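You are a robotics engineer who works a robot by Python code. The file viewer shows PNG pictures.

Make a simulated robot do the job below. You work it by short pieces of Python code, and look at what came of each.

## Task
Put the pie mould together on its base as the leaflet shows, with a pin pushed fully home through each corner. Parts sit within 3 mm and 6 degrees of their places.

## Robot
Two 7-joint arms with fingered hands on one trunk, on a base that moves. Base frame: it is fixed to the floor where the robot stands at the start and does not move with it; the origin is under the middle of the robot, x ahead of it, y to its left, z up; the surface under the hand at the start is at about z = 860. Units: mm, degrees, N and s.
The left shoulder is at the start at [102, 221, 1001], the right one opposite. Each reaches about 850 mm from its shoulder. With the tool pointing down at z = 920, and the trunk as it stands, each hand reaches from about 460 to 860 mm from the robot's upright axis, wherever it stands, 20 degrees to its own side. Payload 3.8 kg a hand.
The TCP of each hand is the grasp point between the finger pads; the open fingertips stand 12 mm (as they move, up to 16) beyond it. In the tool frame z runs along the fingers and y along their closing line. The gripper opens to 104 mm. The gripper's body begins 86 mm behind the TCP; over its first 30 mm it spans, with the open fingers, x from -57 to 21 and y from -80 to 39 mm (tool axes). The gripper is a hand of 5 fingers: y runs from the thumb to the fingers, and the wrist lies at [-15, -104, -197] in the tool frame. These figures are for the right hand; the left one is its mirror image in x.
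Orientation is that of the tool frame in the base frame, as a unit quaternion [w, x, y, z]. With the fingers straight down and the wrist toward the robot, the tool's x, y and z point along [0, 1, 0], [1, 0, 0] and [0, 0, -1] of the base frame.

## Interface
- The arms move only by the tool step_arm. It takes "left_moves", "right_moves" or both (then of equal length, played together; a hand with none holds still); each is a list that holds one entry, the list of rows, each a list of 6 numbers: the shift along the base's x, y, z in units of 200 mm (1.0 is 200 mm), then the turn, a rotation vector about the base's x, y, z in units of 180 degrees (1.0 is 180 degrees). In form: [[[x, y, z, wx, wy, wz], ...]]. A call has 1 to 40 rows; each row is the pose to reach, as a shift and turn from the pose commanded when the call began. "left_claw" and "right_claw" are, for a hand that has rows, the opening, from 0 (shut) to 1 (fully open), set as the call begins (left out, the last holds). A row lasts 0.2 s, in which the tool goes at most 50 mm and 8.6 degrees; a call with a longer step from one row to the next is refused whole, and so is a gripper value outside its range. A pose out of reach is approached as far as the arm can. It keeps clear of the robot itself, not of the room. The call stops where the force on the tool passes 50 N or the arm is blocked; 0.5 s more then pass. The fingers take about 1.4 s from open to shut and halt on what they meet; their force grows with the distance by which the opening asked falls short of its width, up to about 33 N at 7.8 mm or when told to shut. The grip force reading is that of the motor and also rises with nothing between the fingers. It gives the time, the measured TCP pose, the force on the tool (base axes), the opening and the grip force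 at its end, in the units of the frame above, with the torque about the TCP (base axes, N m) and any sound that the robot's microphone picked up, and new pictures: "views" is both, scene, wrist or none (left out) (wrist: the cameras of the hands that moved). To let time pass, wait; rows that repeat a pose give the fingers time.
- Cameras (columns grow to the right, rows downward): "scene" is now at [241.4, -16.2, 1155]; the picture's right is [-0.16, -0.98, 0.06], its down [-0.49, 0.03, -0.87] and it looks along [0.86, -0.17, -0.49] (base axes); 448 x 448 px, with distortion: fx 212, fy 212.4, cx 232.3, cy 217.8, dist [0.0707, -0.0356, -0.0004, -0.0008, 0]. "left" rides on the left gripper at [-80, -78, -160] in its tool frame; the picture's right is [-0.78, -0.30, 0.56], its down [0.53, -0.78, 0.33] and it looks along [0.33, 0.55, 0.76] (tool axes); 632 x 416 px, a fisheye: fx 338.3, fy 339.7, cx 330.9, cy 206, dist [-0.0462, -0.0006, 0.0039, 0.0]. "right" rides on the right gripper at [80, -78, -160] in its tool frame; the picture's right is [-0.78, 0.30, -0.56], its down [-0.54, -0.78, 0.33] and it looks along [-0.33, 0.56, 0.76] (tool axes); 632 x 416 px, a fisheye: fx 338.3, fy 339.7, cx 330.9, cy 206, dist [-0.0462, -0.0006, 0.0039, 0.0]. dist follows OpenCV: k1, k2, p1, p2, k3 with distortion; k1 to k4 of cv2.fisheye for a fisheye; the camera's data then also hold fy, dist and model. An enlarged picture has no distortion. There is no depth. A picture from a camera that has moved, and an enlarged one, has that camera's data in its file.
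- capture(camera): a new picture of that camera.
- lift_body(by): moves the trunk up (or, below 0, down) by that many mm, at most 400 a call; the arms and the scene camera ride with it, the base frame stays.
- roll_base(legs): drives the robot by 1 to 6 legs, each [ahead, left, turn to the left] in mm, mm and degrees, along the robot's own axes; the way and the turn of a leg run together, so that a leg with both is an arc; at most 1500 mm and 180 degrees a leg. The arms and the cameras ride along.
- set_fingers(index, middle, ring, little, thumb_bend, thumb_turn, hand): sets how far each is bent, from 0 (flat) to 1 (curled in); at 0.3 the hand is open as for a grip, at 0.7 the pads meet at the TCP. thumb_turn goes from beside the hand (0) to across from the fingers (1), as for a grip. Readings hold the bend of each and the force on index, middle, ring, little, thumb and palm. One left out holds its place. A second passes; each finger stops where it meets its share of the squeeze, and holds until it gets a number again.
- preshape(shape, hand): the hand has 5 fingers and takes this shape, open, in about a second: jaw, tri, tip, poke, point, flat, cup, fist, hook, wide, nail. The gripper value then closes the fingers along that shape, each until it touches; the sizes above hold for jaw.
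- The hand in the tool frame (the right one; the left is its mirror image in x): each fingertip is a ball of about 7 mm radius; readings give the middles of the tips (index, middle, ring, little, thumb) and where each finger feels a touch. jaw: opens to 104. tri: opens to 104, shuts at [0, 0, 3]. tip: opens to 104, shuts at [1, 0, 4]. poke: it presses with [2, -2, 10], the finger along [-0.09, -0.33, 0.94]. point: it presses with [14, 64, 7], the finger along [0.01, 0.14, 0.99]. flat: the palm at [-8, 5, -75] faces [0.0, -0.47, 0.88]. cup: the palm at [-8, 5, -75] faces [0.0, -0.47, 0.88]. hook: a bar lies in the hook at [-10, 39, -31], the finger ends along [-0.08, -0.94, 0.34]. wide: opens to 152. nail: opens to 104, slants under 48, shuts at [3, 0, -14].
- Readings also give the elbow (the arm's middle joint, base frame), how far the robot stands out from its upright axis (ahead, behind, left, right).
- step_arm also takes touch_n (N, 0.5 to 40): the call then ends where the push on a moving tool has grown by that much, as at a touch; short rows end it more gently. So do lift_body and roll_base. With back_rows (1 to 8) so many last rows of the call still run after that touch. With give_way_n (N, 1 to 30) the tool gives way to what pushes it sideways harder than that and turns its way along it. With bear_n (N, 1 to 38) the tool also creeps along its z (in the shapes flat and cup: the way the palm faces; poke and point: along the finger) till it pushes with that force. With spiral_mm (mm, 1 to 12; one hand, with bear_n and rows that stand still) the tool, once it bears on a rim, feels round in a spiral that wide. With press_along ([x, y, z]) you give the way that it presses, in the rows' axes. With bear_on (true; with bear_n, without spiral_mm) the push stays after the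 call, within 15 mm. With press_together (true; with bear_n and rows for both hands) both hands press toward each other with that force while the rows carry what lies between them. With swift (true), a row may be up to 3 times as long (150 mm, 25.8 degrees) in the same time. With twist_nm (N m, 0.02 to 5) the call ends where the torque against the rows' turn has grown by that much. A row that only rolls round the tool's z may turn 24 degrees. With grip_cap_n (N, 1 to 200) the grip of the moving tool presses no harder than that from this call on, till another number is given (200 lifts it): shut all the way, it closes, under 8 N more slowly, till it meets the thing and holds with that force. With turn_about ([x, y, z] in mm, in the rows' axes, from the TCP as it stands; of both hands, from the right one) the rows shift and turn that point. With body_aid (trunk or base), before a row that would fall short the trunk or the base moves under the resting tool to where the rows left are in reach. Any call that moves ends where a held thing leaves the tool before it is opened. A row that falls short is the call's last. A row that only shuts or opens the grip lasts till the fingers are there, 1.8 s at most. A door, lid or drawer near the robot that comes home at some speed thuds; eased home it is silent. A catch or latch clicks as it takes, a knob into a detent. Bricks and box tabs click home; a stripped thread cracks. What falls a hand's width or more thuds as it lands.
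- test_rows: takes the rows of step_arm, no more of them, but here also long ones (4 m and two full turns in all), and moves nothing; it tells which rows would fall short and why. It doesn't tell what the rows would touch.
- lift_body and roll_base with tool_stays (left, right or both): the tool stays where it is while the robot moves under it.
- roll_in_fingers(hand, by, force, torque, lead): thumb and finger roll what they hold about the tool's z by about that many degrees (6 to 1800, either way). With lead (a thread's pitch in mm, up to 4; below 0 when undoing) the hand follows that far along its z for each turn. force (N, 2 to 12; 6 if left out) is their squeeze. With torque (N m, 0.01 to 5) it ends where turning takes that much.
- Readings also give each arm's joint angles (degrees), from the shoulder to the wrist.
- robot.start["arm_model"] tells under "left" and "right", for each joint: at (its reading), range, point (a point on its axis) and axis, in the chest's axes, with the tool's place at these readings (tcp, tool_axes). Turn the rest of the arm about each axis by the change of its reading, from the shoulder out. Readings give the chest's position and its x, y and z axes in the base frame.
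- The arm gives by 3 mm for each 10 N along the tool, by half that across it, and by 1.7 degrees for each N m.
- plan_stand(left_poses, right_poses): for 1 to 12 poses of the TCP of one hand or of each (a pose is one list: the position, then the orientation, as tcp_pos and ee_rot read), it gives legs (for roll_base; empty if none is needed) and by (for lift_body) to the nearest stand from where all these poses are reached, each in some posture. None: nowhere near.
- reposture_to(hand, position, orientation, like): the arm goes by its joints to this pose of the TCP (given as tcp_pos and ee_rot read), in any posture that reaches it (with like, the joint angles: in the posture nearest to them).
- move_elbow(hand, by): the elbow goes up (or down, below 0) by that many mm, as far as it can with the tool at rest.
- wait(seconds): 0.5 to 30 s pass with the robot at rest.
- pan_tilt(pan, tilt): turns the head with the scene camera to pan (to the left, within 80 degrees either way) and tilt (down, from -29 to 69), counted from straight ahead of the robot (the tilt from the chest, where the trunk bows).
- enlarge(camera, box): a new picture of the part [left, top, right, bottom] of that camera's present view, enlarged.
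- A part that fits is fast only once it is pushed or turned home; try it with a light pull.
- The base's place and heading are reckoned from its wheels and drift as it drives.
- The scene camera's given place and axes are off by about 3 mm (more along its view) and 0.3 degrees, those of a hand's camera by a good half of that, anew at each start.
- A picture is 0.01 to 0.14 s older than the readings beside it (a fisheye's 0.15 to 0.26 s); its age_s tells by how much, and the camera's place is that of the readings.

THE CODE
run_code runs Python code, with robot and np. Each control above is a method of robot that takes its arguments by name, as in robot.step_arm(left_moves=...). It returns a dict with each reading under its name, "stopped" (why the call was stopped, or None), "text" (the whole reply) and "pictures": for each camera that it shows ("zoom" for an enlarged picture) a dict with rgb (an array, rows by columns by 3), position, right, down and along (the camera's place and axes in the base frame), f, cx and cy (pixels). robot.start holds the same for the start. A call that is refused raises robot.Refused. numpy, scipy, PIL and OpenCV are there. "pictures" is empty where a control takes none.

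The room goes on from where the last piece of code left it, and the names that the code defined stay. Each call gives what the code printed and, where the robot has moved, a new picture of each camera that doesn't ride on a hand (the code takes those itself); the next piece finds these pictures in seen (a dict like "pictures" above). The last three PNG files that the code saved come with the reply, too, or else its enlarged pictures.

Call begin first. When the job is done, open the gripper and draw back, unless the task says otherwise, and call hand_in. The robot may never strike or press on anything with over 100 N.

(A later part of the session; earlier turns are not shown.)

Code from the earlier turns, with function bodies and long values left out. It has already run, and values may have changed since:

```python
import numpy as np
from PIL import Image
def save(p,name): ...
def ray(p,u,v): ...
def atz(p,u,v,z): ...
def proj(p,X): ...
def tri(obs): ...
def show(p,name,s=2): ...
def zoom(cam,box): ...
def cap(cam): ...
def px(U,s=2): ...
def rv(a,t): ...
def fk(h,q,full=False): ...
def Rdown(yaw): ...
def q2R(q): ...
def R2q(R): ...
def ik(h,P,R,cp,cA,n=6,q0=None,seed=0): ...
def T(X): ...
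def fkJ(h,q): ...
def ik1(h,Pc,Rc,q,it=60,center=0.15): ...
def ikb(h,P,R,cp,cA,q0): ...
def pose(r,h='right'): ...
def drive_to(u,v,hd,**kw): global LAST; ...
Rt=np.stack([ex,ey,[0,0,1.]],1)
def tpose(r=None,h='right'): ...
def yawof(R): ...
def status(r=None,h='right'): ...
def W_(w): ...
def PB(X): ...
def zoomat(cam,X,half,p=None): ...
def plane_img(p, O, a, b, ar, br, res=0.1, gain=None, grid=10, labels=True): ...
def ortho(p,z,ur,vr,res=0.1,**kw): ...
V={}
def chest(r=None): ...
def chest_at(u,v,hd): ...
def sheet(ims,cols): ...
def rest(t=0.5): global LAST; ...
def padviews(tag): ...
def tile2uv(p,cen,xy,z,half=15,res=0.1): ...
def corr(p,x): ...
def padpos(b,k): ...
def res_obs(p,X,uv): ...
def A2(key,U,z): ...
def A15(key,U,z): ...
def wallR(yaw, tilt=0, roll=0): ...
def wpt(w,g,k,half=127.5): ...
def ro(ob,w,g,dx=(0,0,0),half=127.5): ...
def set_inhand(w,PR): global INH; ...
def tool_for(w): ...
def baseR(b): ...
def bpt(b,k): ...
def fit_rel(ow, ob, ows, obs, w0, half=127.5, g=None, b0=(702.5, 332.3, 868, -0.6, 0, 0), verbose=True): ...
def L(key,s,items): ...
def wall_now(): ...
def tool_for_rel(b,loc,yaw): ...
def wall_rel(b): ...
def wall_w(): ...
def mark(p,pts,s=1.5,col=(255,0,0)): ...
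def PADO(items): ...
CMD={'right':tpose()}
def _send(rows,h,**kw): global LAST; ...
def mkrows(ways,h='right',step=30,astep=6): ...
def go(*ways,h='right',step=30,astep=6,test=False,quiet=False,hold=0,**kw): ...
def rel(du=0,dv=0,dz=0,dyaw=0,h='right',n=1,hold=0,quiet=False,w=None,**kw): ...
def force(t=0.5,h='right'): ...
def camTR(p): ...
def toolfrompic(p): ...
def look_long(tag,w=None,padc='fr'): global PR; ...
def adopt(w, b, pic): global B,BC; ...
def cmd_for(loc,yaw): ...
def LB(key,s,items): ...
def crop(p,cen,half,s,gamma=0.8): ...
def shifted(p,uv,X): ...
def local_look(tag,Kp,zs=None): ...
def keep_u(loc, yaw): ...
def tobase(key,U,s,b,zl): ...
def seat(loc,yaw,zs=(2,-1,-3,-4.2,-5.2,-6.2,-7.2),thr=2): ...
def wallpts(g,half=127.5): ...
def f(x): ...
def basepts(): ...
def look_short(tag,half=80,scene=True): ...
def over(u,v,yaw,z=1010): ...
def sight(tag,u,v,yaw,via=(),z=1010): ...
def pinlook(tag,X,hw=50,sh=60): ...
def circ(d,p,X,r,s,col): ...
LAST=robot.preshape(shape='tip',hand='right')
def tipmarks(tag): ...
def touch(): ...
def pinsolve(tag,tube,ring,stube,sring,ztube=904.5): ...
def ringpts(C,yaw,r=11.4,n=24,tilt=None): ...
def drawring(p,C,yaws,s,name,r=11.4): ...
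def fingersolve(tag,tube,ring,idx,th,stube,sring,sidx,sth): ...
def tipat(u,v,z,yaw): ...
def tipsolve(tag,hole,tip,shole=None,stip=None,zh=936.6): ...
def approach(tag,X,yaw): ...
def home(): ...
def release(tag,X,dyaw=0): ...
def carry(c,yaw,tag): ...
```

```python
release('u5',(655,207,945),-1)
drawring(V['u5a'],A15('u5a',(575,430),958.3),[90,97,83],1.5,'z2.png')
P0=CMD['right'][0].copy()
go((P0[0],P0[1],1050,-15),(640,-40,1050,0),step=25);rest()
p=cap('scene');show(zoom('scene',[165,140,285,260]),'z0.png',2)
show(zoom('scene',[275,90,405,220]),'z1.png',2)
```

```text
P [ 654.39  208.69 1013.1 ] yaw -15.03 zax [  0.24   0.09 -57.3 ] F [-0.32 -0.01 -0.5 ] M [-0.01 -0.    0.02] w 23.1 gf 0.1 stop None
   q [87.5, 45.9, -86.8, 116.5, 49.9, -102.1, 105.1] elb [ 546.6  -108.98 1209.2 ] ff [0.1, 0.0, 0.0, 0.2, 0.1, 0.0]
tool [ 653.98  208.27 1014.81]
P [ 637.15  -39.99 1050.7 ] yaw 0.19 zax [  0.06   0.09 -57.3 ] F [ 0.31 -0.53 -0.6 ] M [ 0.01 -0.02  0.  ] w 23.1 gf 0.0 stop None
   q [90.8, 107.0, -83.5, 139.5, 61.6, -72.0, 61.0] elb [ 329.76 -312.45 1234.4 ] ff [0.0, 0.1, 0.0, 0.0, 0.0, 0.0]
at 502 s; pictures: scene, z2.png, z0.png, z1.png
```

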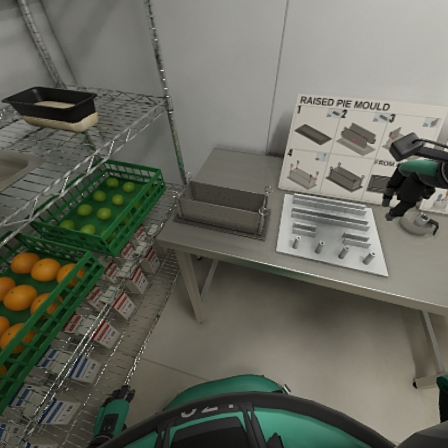

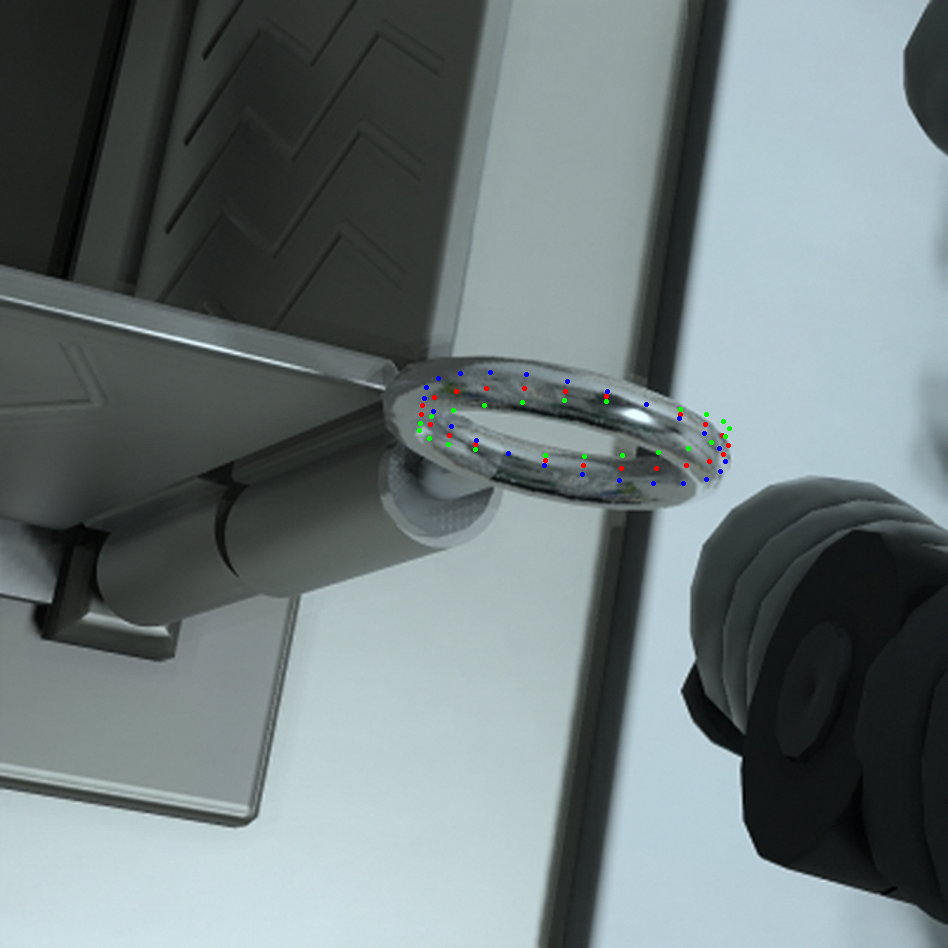

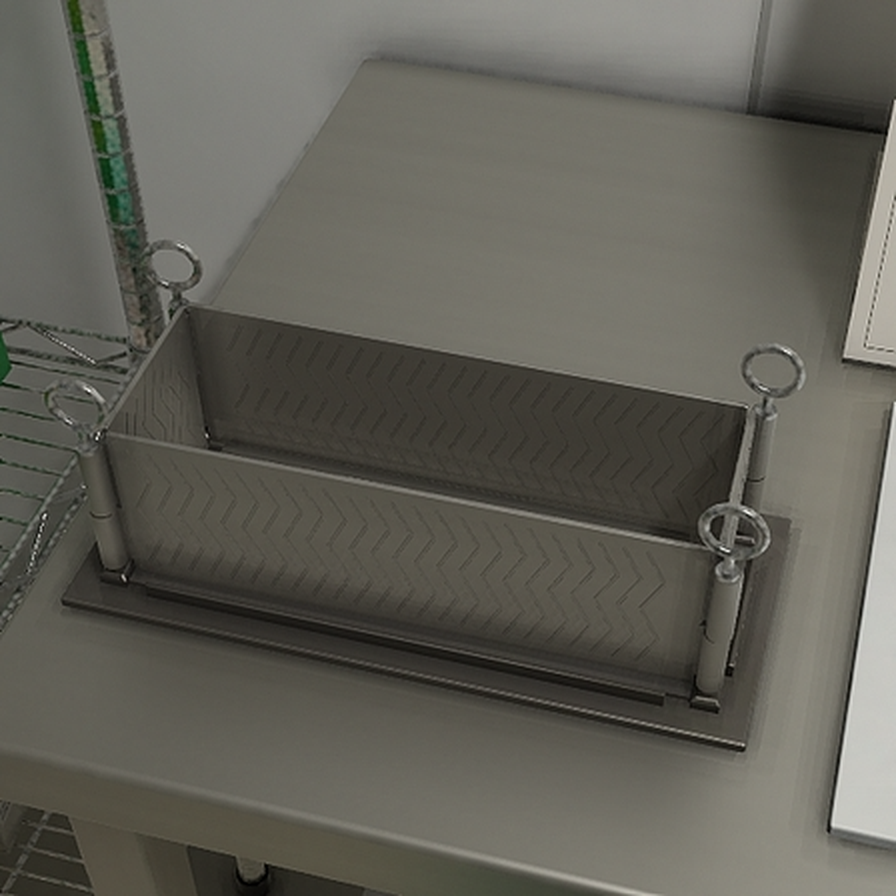

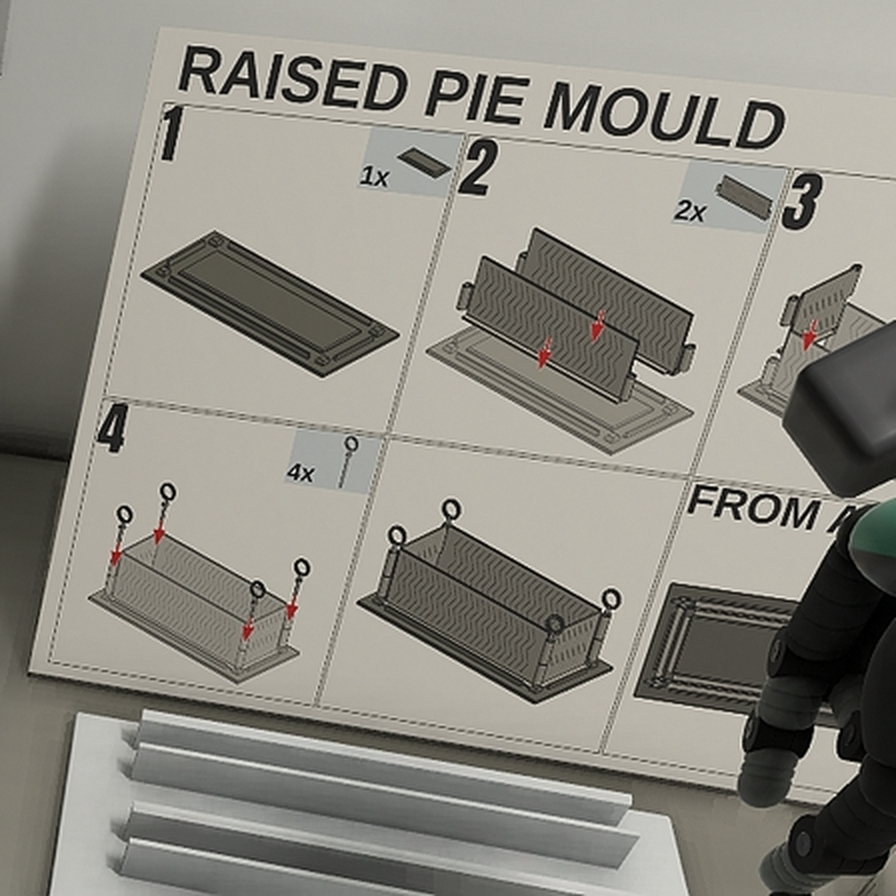

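```python
CN={'fr':(654.9,207.3),'br':(746.2,206.0),'fl':(656.6,459.6),'bl':(748.3,458.5)}
for k,c in CN.items():
    for yaw in (0,-20,-40):
        print(k,yaw,np.round(over(*c,yaw,1025),0),end=' ');go(over(*c,yaw,1025),test=True)
```

```text
fr 0 [ 733.  128. 1025.    0.] every row is in reach
fr -20 [ 701.  106. 1025.  -20.] every row is in reach
fr -40 [ 664.   96. 1025.  -40.] every row is in reach
br 0 [ 824.  126. 1025.    0.] every row is in reach
br -20 [ 792.  104. 1025.  -20.] every row is in reach
br -40 [ 755.   95. 1025.  -40.] every row is in reach
fl 0 [ 735.  380. 1025.    0.] every row is in reach
fl -20 [ 703.  358. 1025.  -20.] every row is in reach
fl -40 [ 665.  348. 1025.  -40.] every row is in reach
bl 0 [ 827.  379. 1025.    0.] every row is in reach
bl -20 [ 795.  357. 1025.  -20.] every row is in reach
bl -40 [ 757.  347. 1025.  -40.] every row is in reach
at 502 s; pictures: scene
```

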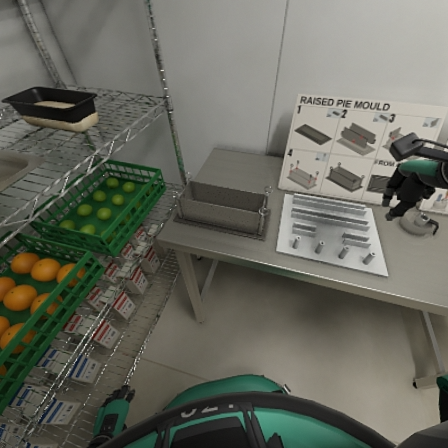

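```python
def topview(tag,c,yaw=-25):
    w=over(*c,yaw,1025)
    if not go(w,test=True): return None
    go(w,quiet=True,step=25);rest();p=cap('right');V[tag]=zoomat('right',(*c,950),45,p)
    return ortho(V[tag],958.3,(c[0]-20,c[0]+20),(c[1]-20,c[1]+20),0.08,grid=5)
ims=[topview('w'+k,CN[k]) for k in ('fr','br','fl','bl')]
r=sheet(ims,2);print(type(r))
if hasattr(r,'save'): r.save('z0.png')
```

```text
every row is in reach
every row is in reach
every row is in reach
every row is in reach
<class 'PIL.Image.Image'>
at 511 s; pictures: scene, z0.png
```

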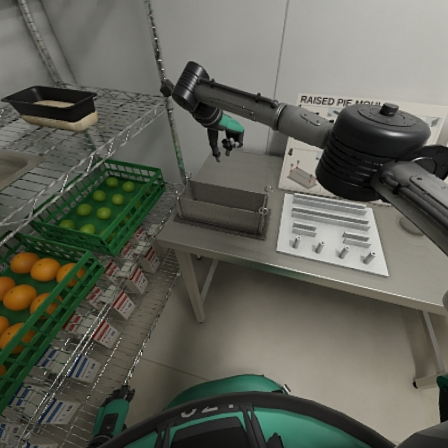

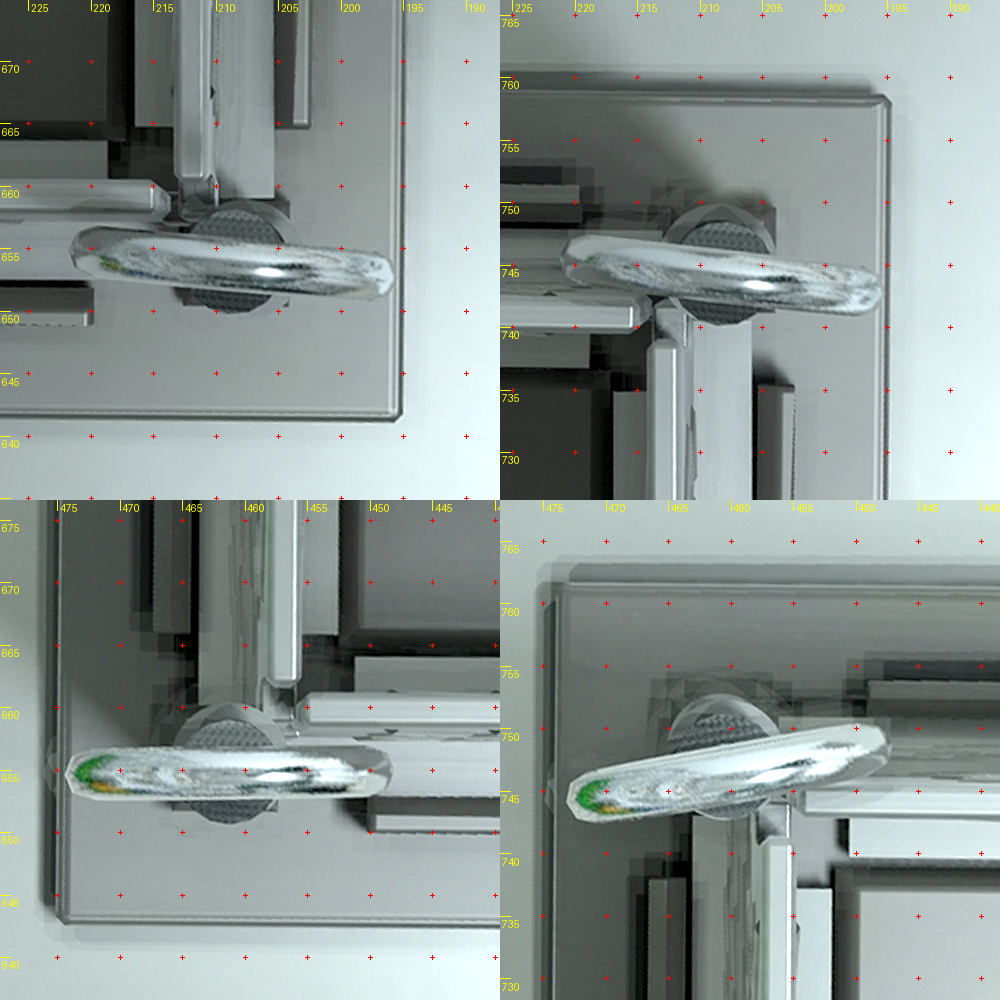

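```python
print(T(LAST['left_tcp_pos']),T(LAST['left_elbow']) if 'left_elbow' in LAST else '', LAST['left_tcp_pos'])
print(LAST['text'][:2500])
for yaw in (-4,-8,-11,-14):
    print(yaw,end=' ');go((749.3,457.6,1010,yaw),(749.3,457.6,964,yaw),test=True,step=15)
```

```text
[183.81 488.41 487.6 ] [-55.18 359.31 968.2 ] [344.7, 391.8, 487.6]
time_s: 510.7
left_tcp_pos: [344.7, 391.8, 487.6]
left_ee_rot: [-0.049, 0.714, 0.698, 0.036]
left_force: [-0.1, 0.6, 0.6]
left_mean force: [0.0, 0.0, 0.38]
left_moment: [0.02, -0.01, -0.02]
left_gripper_width: 103.6
left_finger_force: 0.0
left_shape: jaw
left_bend: [0.3, 0.3, 0.3, 0.3, 0.3, 0.97]
left_finger forces: [0.1, 0.0, 0.0, 0.0, 0.1, 0.0]
left_fingertips: [[-6.3, 58.0, 3.2], [10.4, 58.7, 4.3], [27.6, 59.8, 0.7], [43.6, 56.5, -18.9], [-0.2, -58.9, 2.0]]
left_joint angles: [-29.6, 7.7, 0.2, 69.0, -3.9, 0.5, 3.5]
left_elbow: [75.5, 355.6, 968.2]
right_tcp_pos: [860.3, 53.4, 1024.9]
right_ee_rot: [0.002, 0.927, 0.376, 0.0]
right_force: [-0.8, -0.1, 0.3]
right_mean force: [-0.2, -0.08, 0.15]
right_moment: [-0.03, 0.01, 0.0]
right_gripper_width: 23.1
right_finger_force: 0.0
right_shape: tip
right_bend: [0.61, 0.93, 0.95, 0.96, 0.62, 1.0]
right_finger forces: [0.1, 0.1, 0.0, 0.0, 0.0, 0.0]
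right_fingertips: [[-0.1, 18.8, 3.8], [-8.2, -3.9, -46.5], [-25.4, -6.9, -54.3], [-36.1, -8.6, -61.3], [-0.2, -19.2, 2.4]]
right_joint angles: [91.1, 5.6, -85.8, 49.5, 48.2, -92.8, 91.2]
right_elbow: [532.2, -97.3, 1215.6]
trunk travel left (down, up): [-302.0, 154.0]
robot x, y, heading: [200.3, 98.8, 2.9]
stands out: [701.0, 367.0, 350.0, 357.0]
chest position: [186.3, 101.4, 1230.1]
chest axes: [[0.9964, 0.0557, -0.0646], [-0.0558, 0.9984, -0.0001], [0.0645, 0.0037, 0.9979]]
head pan, tilt: [-9.9, 43.9]
-4 every row is in reach
-8 every row is in reach
-11 every row is in reach
-14 right hand would fall short: row 10, 11, 12 (row 10: joint 2 at its end (1 is at the shoulder); short by 12.0 mm and 0.0 degrees; the last pose is in reach with the trunk moved by -50.0 mm; with body_aid the robot looks for a place from which the rows are in reach)
at 511 s; pictures: scene
```

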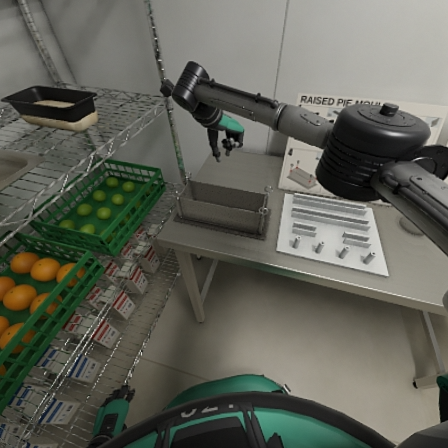

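```python
from scipy.spatial.transform import Rotation as RR
def Rlean(yaw,a):
    return Rdown(yaw)@RR.from_rotvec([0,np.radians(a),0]).as_matrix()
PH=np.array([-0.3,-1.6,8.3])
def hookpose(X,yaw,a=0,dz=0):
    R=Rlean(yaw,a);return (np.array(X,float)+[0,0,dz]-R@PH,R)
Xbl=(747.8,457.5,957.5)
print(Rlean(-4,8))
ok=go(hookpose(Xbl,-4,8,55),hookpose(Xbl,-4,8),hookpose(Xbl,-20,8),hookpose(Xbl,-20,8,55),test=True,step=15)
if ok:
    go(hookpose(Xbl,-4,8,55),quiet=True,step=22)
    go(hookpose(Xbl,-4,8,22),quiet=True,step=10,hold=1);rest()
    pinlook('x1',(747.8,457.5,958),hw=55)
```

```text
[[ 0.07  1.    0.01]
 [ 0.99 -0.07  0.14]
 [ 0.14  0.   -0.99]]
every row is in reach
tool [748.95 458.81 987.63]
at 514 s; pictures: scene, z0.png, z1.png
```

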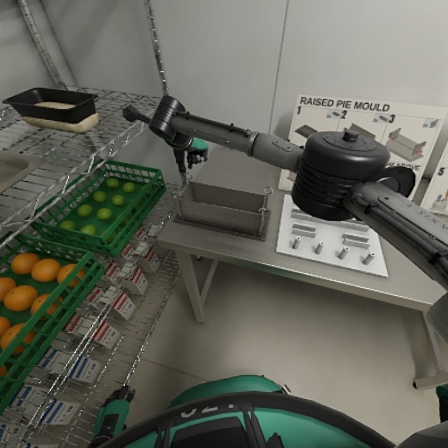

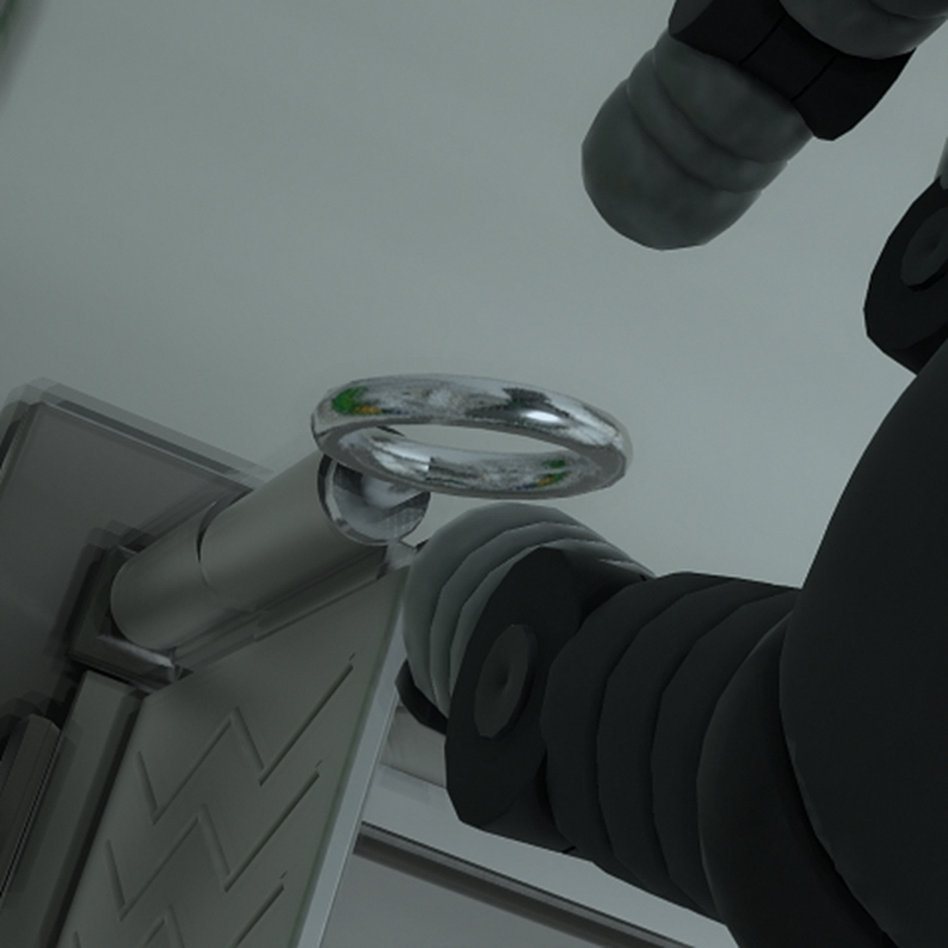

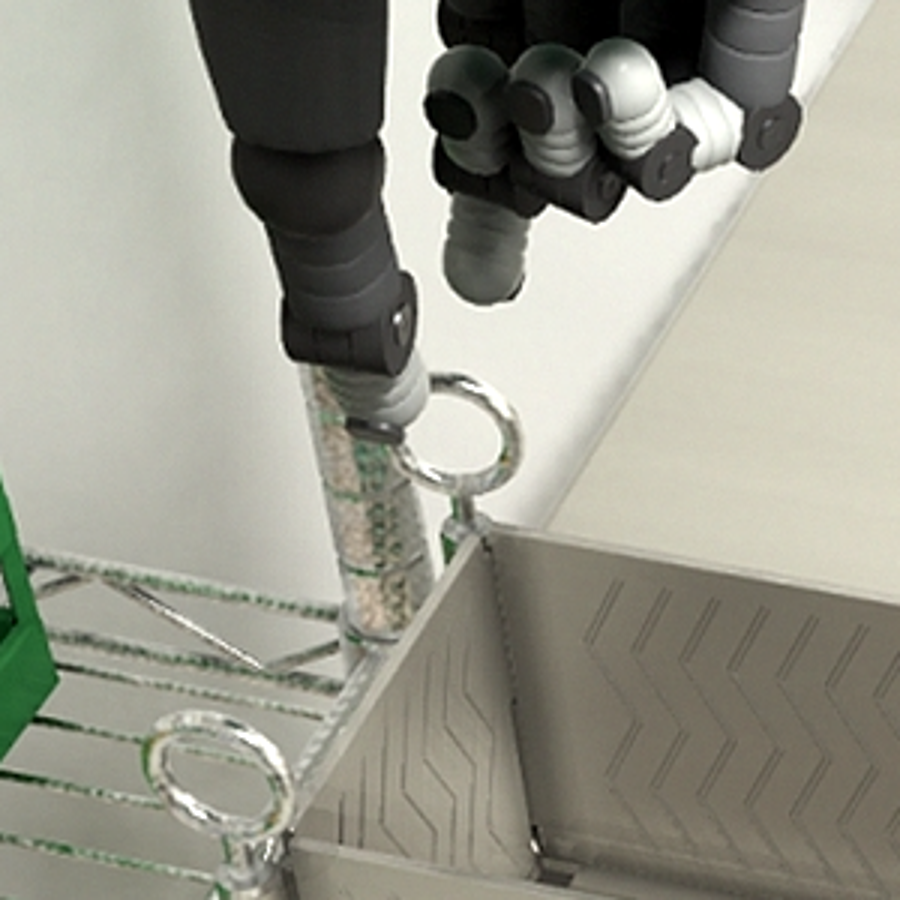

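```python
def ringoff(tag,ring):
    C=A15(tag+'a',ring,958.5);Pt,Rtl=toolfrompic(V[tag]);d=Pt+Rtl@PH-C;print('ring',C,'pinch-ring',d);return d
d=ringoff('x1',(472,436))
Xbl=np.array(Xbl)-np.array([d[0],d[1],0]);print(Xbl)
if np.linalg.norm(d[:2])<3:
    go(hookpose(Xbl,-4,8),step=6,hold=1,touch_n=3);rest()
    pinlook('x2',(747.8,457.5,955),hw=55)
```

```text
ring [747.37 459.27 958.5 ] pinch-ring [ 0.06  0.48 20.87]
[747.74 457.02 957.5 ]
P [749.31 457.78 965.1 ] yaw -4.26 zax [  0.58   7.85 -56.76] F [-0.55 -0.53 -0.1 ] M [ 0.   -0.03 -0.01] w 23.1 gf 0.1 stop None
   q [85.3, -0.5, -87.8, 48.1, 46.2, -72.8, 86.4] elb [ 519.23  121.12 1188.7 ] ff [0.1, 0.0, 0.0, 0.0, 0.0, 0.0]
tool [747.89 456.71 966.4 ]
at 516 s; pictures: scene, z0.png, z1.png
```

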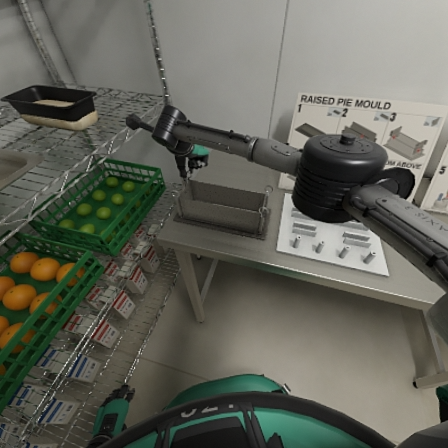

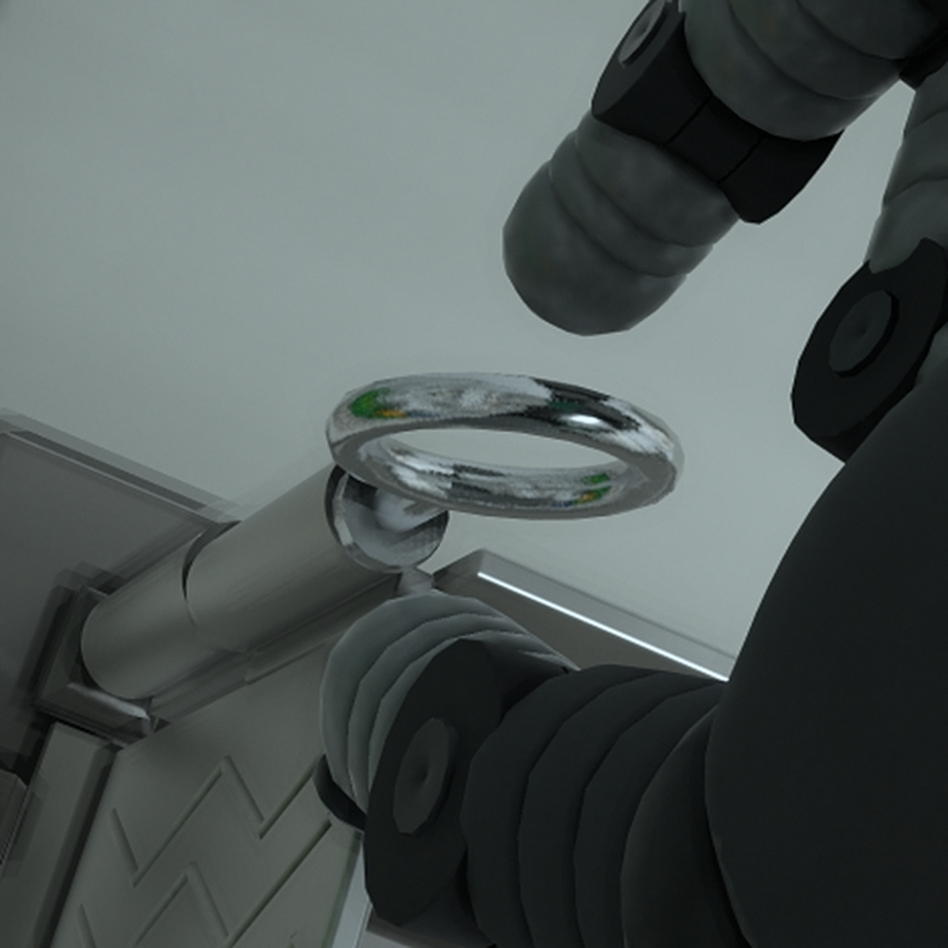

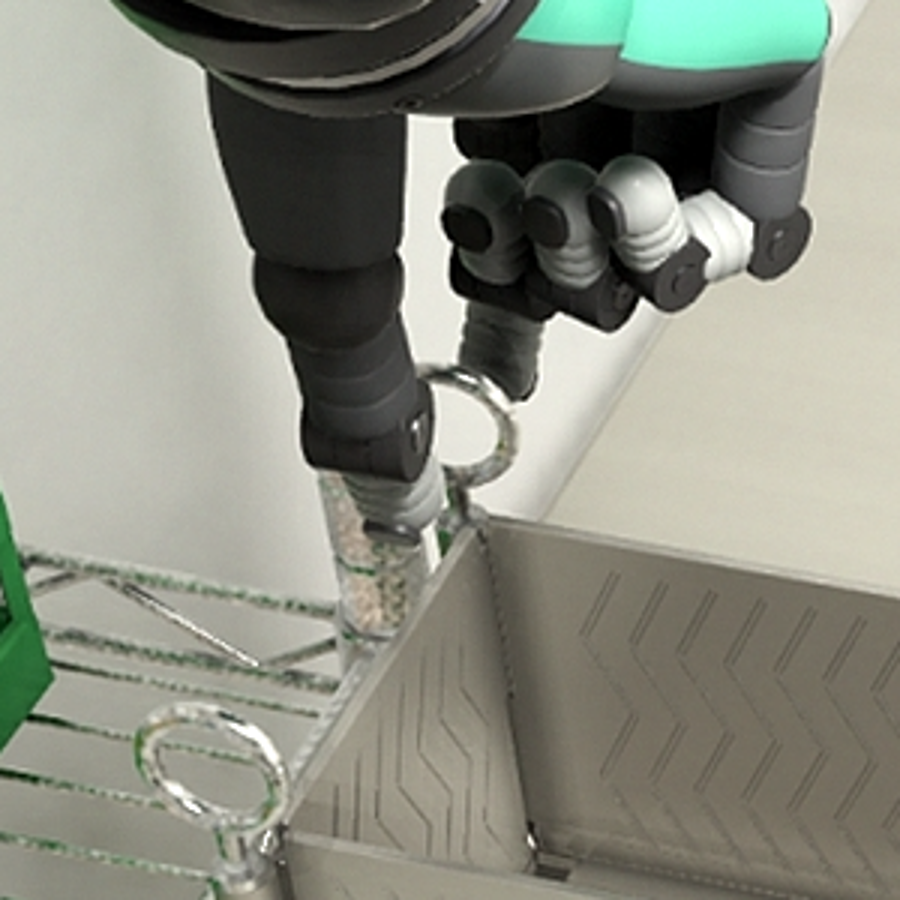

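```python
def turnring(X,y0,y1,a,k):
    rel(0,0,0,n=1,hold=7,right_claw=0.0,grip_cap_n=5);print(LAST['right_fingertips'])
    go(hookpose(X,y1,a),astep=2,hold=2,quiet=True);force()
    V['xx']=zoomat('right',X,50);show(V['xx'],'z1.png',1.5)
    rel(0,0,0,n=1,hold=4,right_claw=0.22,quiet=True)
    go(hookpose(X,y1,a,60),step=12,quiet=True)
    im=topview('w'+k,CN[k]);im.resize((800,800)).save('z0.png')
turnring(Xbl,-4,-14,8,'bl')
```

```text
P [749.09 457.8  965.1 ] yaw -4.26 zax [  0.58   7.85 -56.76] F [0.41 0.9  0.7 ] M [-0.    0.01  0.  ] w 0.0 gf 5.5 stop None
   q [85.3, -0.6, -87.8, 48.0, 46.1, -72.8, 86.4] elb [ 516.05  120.77 1184.9 ] ff [0.1, 0.0, 0.0, 0.0, 0.0, 0.0]
[[1.3, 4.8, 3.8], [-9.2, -3.6, -57.3], [-25.1, -5.2, -64.2], [-37.6, -5.9, -68.8], [0.4, -4.0, 2.7]]
   mean F [-0.06 -0.33 -0.22] M [0.   0.02 0.01] z 964.7 []
every row is in reach
at 526 s; pictures: scene, z1.png, z0.png
```

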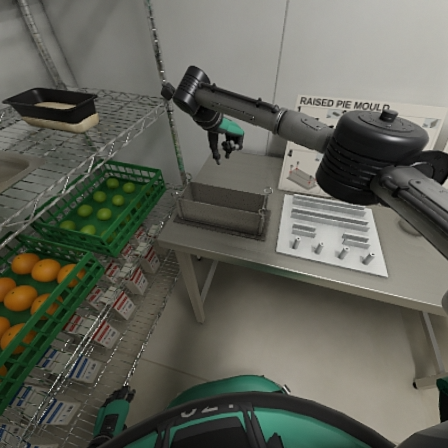

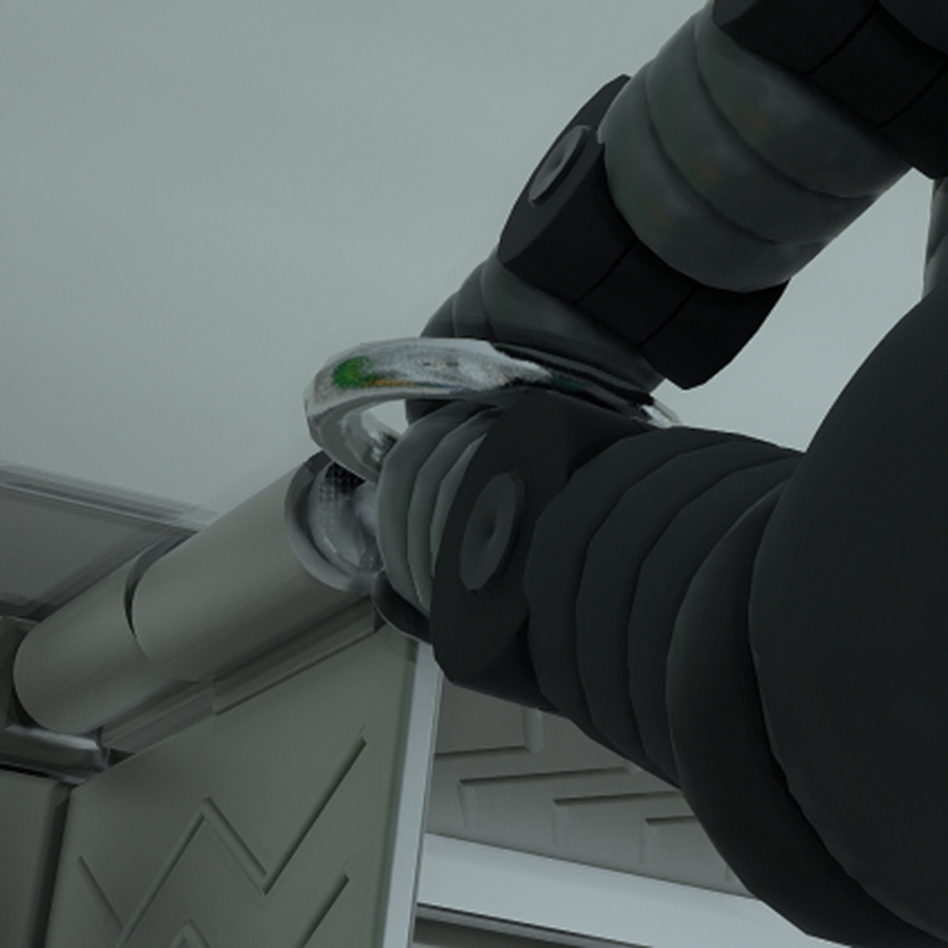

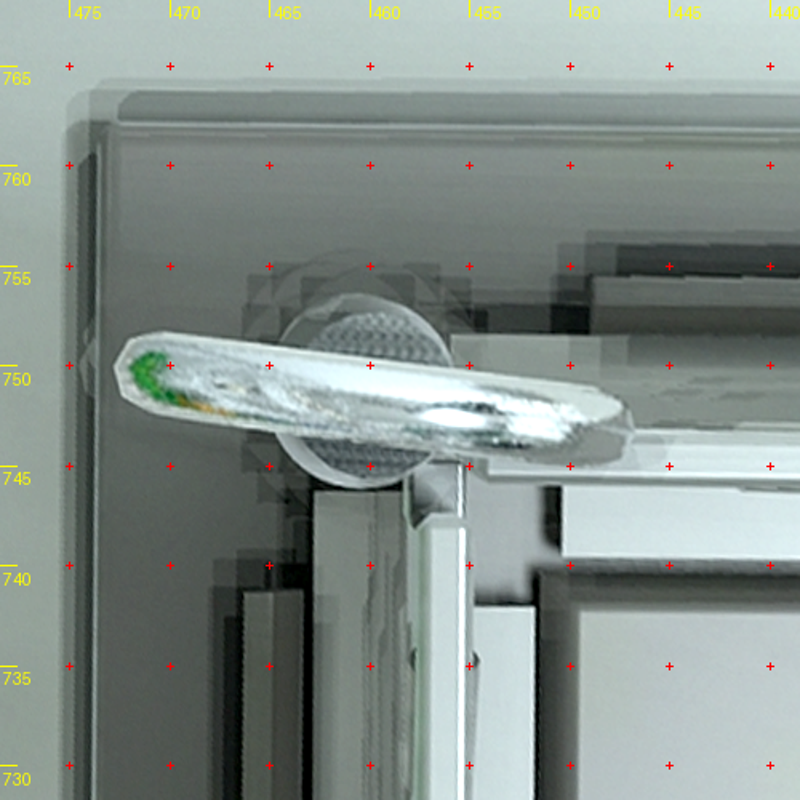

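```python
from scipy.optimize import least_squares
def ringfit(p,pts,C0,s=1.5,cz=958.5,rw=1.75,R=11.3):
    rays=[]
    for U in pts:
        o,r=ray(p,*px(U,s));rays.append((T(o),Rt.T@r))
    def f(x):
        P=np.array(ringpts((x[0],x[1],cz),x[2],R,720));out=[]
        for o,r in rays:
            D=P-o;out.append(np.sqrt((np.sum(D*D,1)-(D@r)**2).min())-rw)
        return out
    C=A0=T(atz(p,*px(C0,s),cz))
    r=least_squares(f,[C[0],C[1],90],x_scale=[1,1,5],diff_step=None,jac='3-point');print('fit',r.x,'res',np.round(r.fun,2));return r.x
ringfit(V['xx'],[(304,400),(313,374),(335,352),(370,340),(420,337),(470,340),(308,430),(325,452),(678,420),(660,402)],(492,415))
ringfit(V['x2a'],[(327,430),(338,398),(375,379),(450,372),(530,376),(600,391),(660,421),(684,462),(672,495),(620,514),(550,520),(480,515),(335,460)],(505,446))
```

```text
fit [748.56 456.12  84.7 ] res [-0.12 -0.06  0.13  0.11 -0.05 -0.1   0.06  0.06  0.    0.05]
fit [747.14 457.27  99.24] res [-0.12  0.18  0.1  -0.17 -0.11 -0.06 -0.09  0.    0.22 -0.1  -0.14 -0.14  0.04]
at 526 s; pictures: none, as the robot has not moved
```

```python
def hookat(X,yaw,a,tag):
    go(hookpose(X,yaw,a,60),quiet=True,step=22)
    go(hookpose(X,yaw,a,20),quiet=True,step=10)
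    go(hookpose(X,yaw,a),step=6,hold=1,touch_n=3,quiet=True)
    if LAST['stopped']: return
    rel(0,0,0,n=1,hold=7,right_claw=0.0,grip_cap_n=5);force()
    V[tag]=zoomat('right',X,50);show(V[tag],'z0.png',1.5)
hookat(Xbl,-12,8,'y1')
```

```text
P [748.54 457.27 965.6 ] yaw -12.04 zax [  1.53   7.57 -56.78] F [-0.52 -1.16 -0.3 ] M [ 0.01  0.01 -0.02] w 0.0 gf 4.7 stop None
   q [86.1, -4.5, -88.6, 42.8, 46.2, -76.4, 92.0] elb [ 505.32  135.85 1183.9 ] ff [0.0, 0.0, 0.1, 0.0, 0.1, 0.0]
   mean F [-0.14 -0.13  0.37] M [-0.02 -0.01  0.02] z 965.6 []
at 533 s; pictures: scene, z0.png
```

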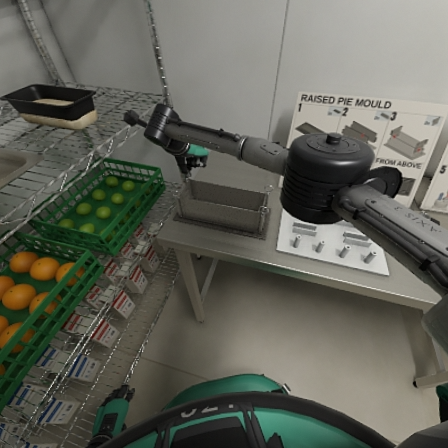

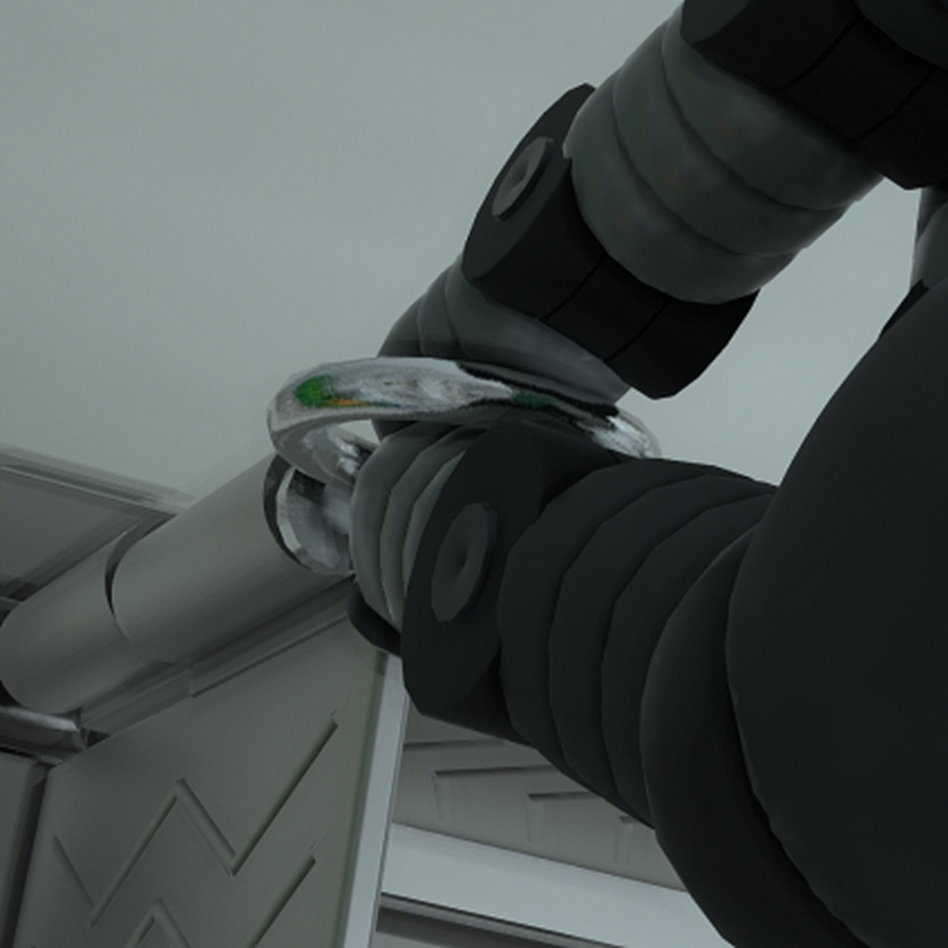

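```python
def finishring(X,y0,a,k,x,target=89.8):
    y1=y0+float(np.clip(target-x[2],-10,10));print('turn',y1-y0)
    go(hookpose(X,y1,a),astep=2,hold=2,quiet=True)
    rel(0,0,0,n=1,hold=4,right_claw=0.22,quiet=True)
    go(hookpose(X,y1,a,60),step=12,quiet=True)
    im=topview('w'+k,CN[k]);im.resize((800,800)).save('z0.png')
x=ringfit(V['y1'],[(267,420),(275,395),(295,374),(340,362),(400,357),(450,360),(273,445),(295,468),(661,452),(645,426),(620,407)],(462,440))
finishring(Xbl,-12,8,'bl',x)
```

```text
fit [747.66 458.66  90.06] res [ 0.02  0.06  0.21 -0.04 -0.09 -0.15  0.01 -0.07  0.16  0.04 -0.05]
turn -0.260326076183361
every row is in reach
at 539 s; pictures: scene, z0.png
```

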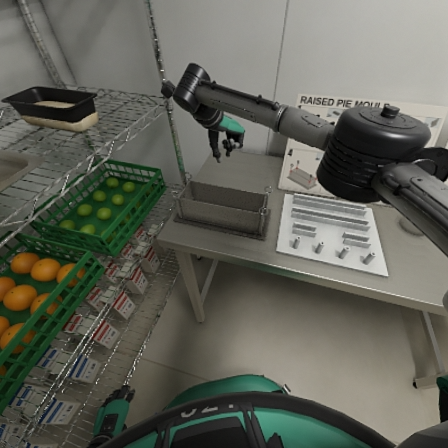

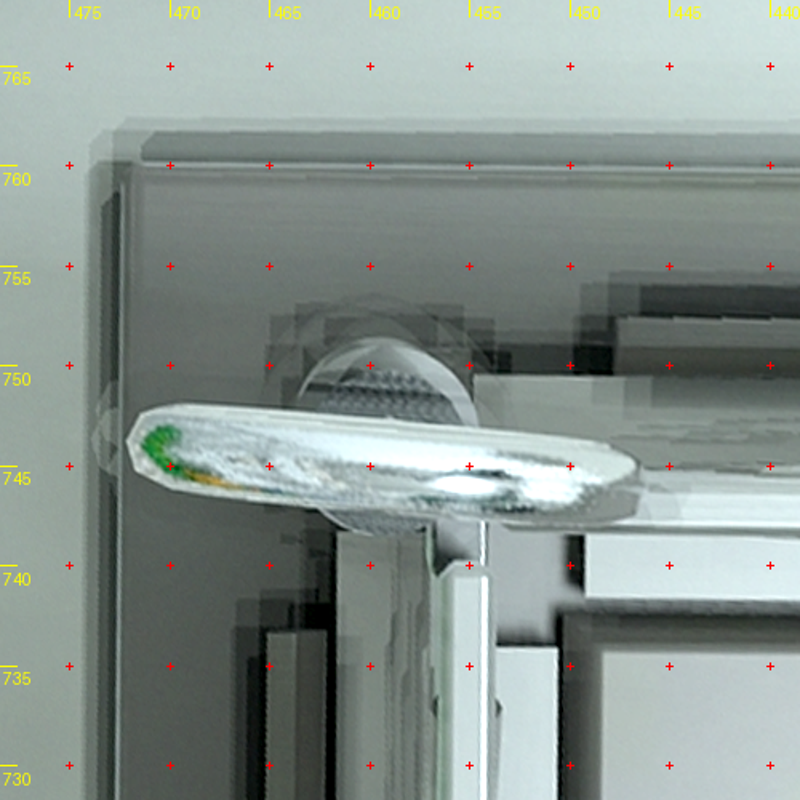

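```python
Xbr=np.array([747.51,205.9,0])+Rdown(-14)@np.array([0,-2.0,0])+[0,0,957.5];print(Xbr)
if go(hookpose(Xbr,-10,0,60),hookpose(Xbr,-10,0),test=True): hookat(Xbr,-10,0,'y2')
```

```text
[745.57 206.38 957.5 ]
every row is in reach
P [747.04 208.24 964.6 ] yaw -10.20 zax [  0.09  -0.07 -57.3 ] F [0.23 0.52 0.1 ] M [ 0.05  0.03 -0.02] w 0.1 gf 4.6 stop None
   q [83.5, 44.4, -88.0, 98.5, 44.8, -85.8, 90.9] elb [ 543.18 -103.33 1191.1 ] ff [0.0, 0.0, 0.1, 0.0, 0.0, 0.1]
   mean F [ 0.23  0.05 -0.32] M [ 0.01  0.   -0.01] z 964.6 []
at 547 s; pictures: scene, z0.png
```

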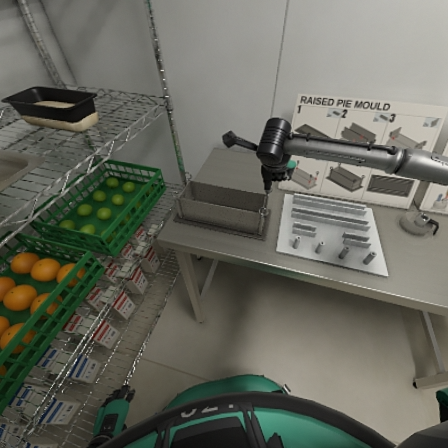

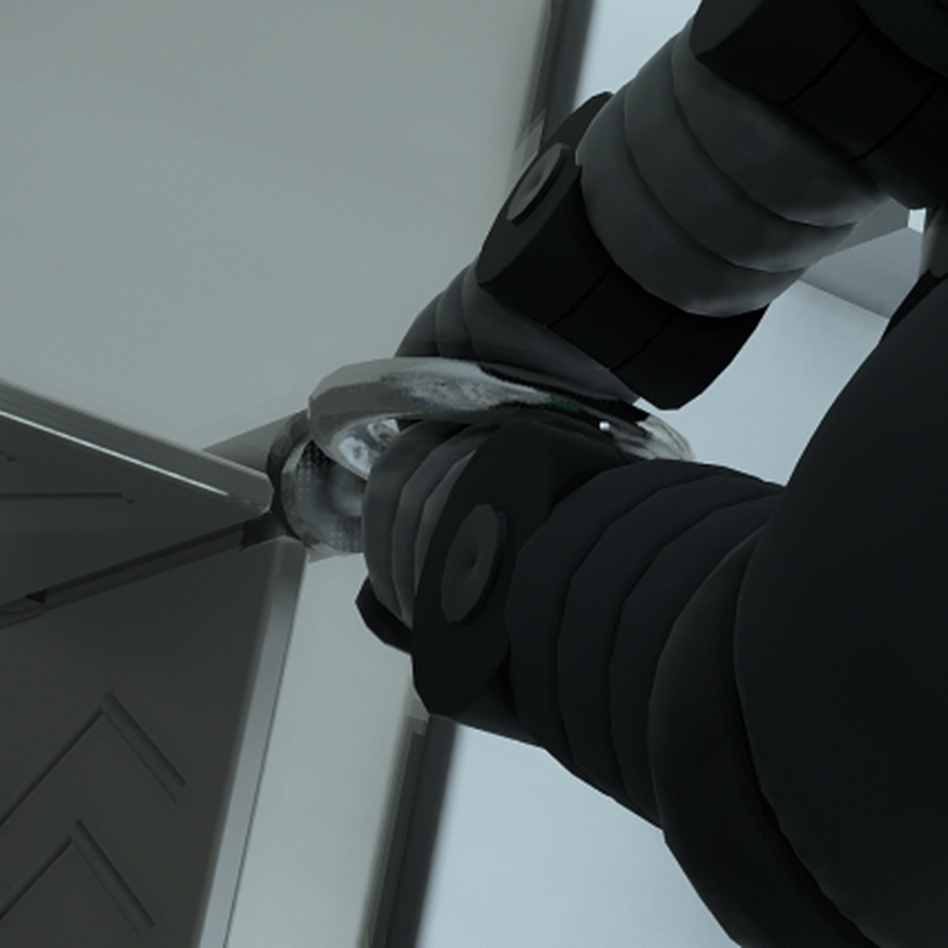

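```python
x=ringfit(V['y2'],[(307,415),(315,392),(340,367),(390,358),(440,358),(312,437),(335,463),(692,458),(680,436),(655,413)],(500,440))
finishring(Xbr,-10,0,'br',x,target=91.8)
Image.open('z0.png').save('z1.png')
Xfr=np.array([655.98,207.51,0])+Rdown(-14)@np.array([-0.6,-2.0,0])+[0,0,957.5];print(Xfr)
if go(hookpose(Xfr,-10,0,60),hookpose(Xfr,-10,0),test=True): hookat(Xfr,-10,0,'y3')
```

```text
fit [745.55 205.35  89.26] res [-0.   -0.05  0.17 -0.08 -0.17 -0.02 -0.11 -0.12 -0.02  0.09]
turn 2.543523465622769
every row is in reach
[653.89 207.41 957.5 ]
every row is in reach
P [655.85 208.5  967.1 ] yaw -9.95 zax [  0.02  -0.16 -57.3 ] F [ 0.94  0.35 -0.1 ] M [0.02 0.02 0.02] w 0.1 gf 5.2 stop None
   q [82.7, 47.2, -89.3, 116.7, 44.0, -95.7, 102.8] elb [ 540.14 -116.77 1187.3 ] ff [0.0, 0.0, 0.1, 0.0, 0.1, 0.2]
   mean F [ 0.35 -0.   -0.32] M [-0.01  0.02 -0.03] z 967.1 []
at 561 s; pictures: scene, z1.png, z0.png
```

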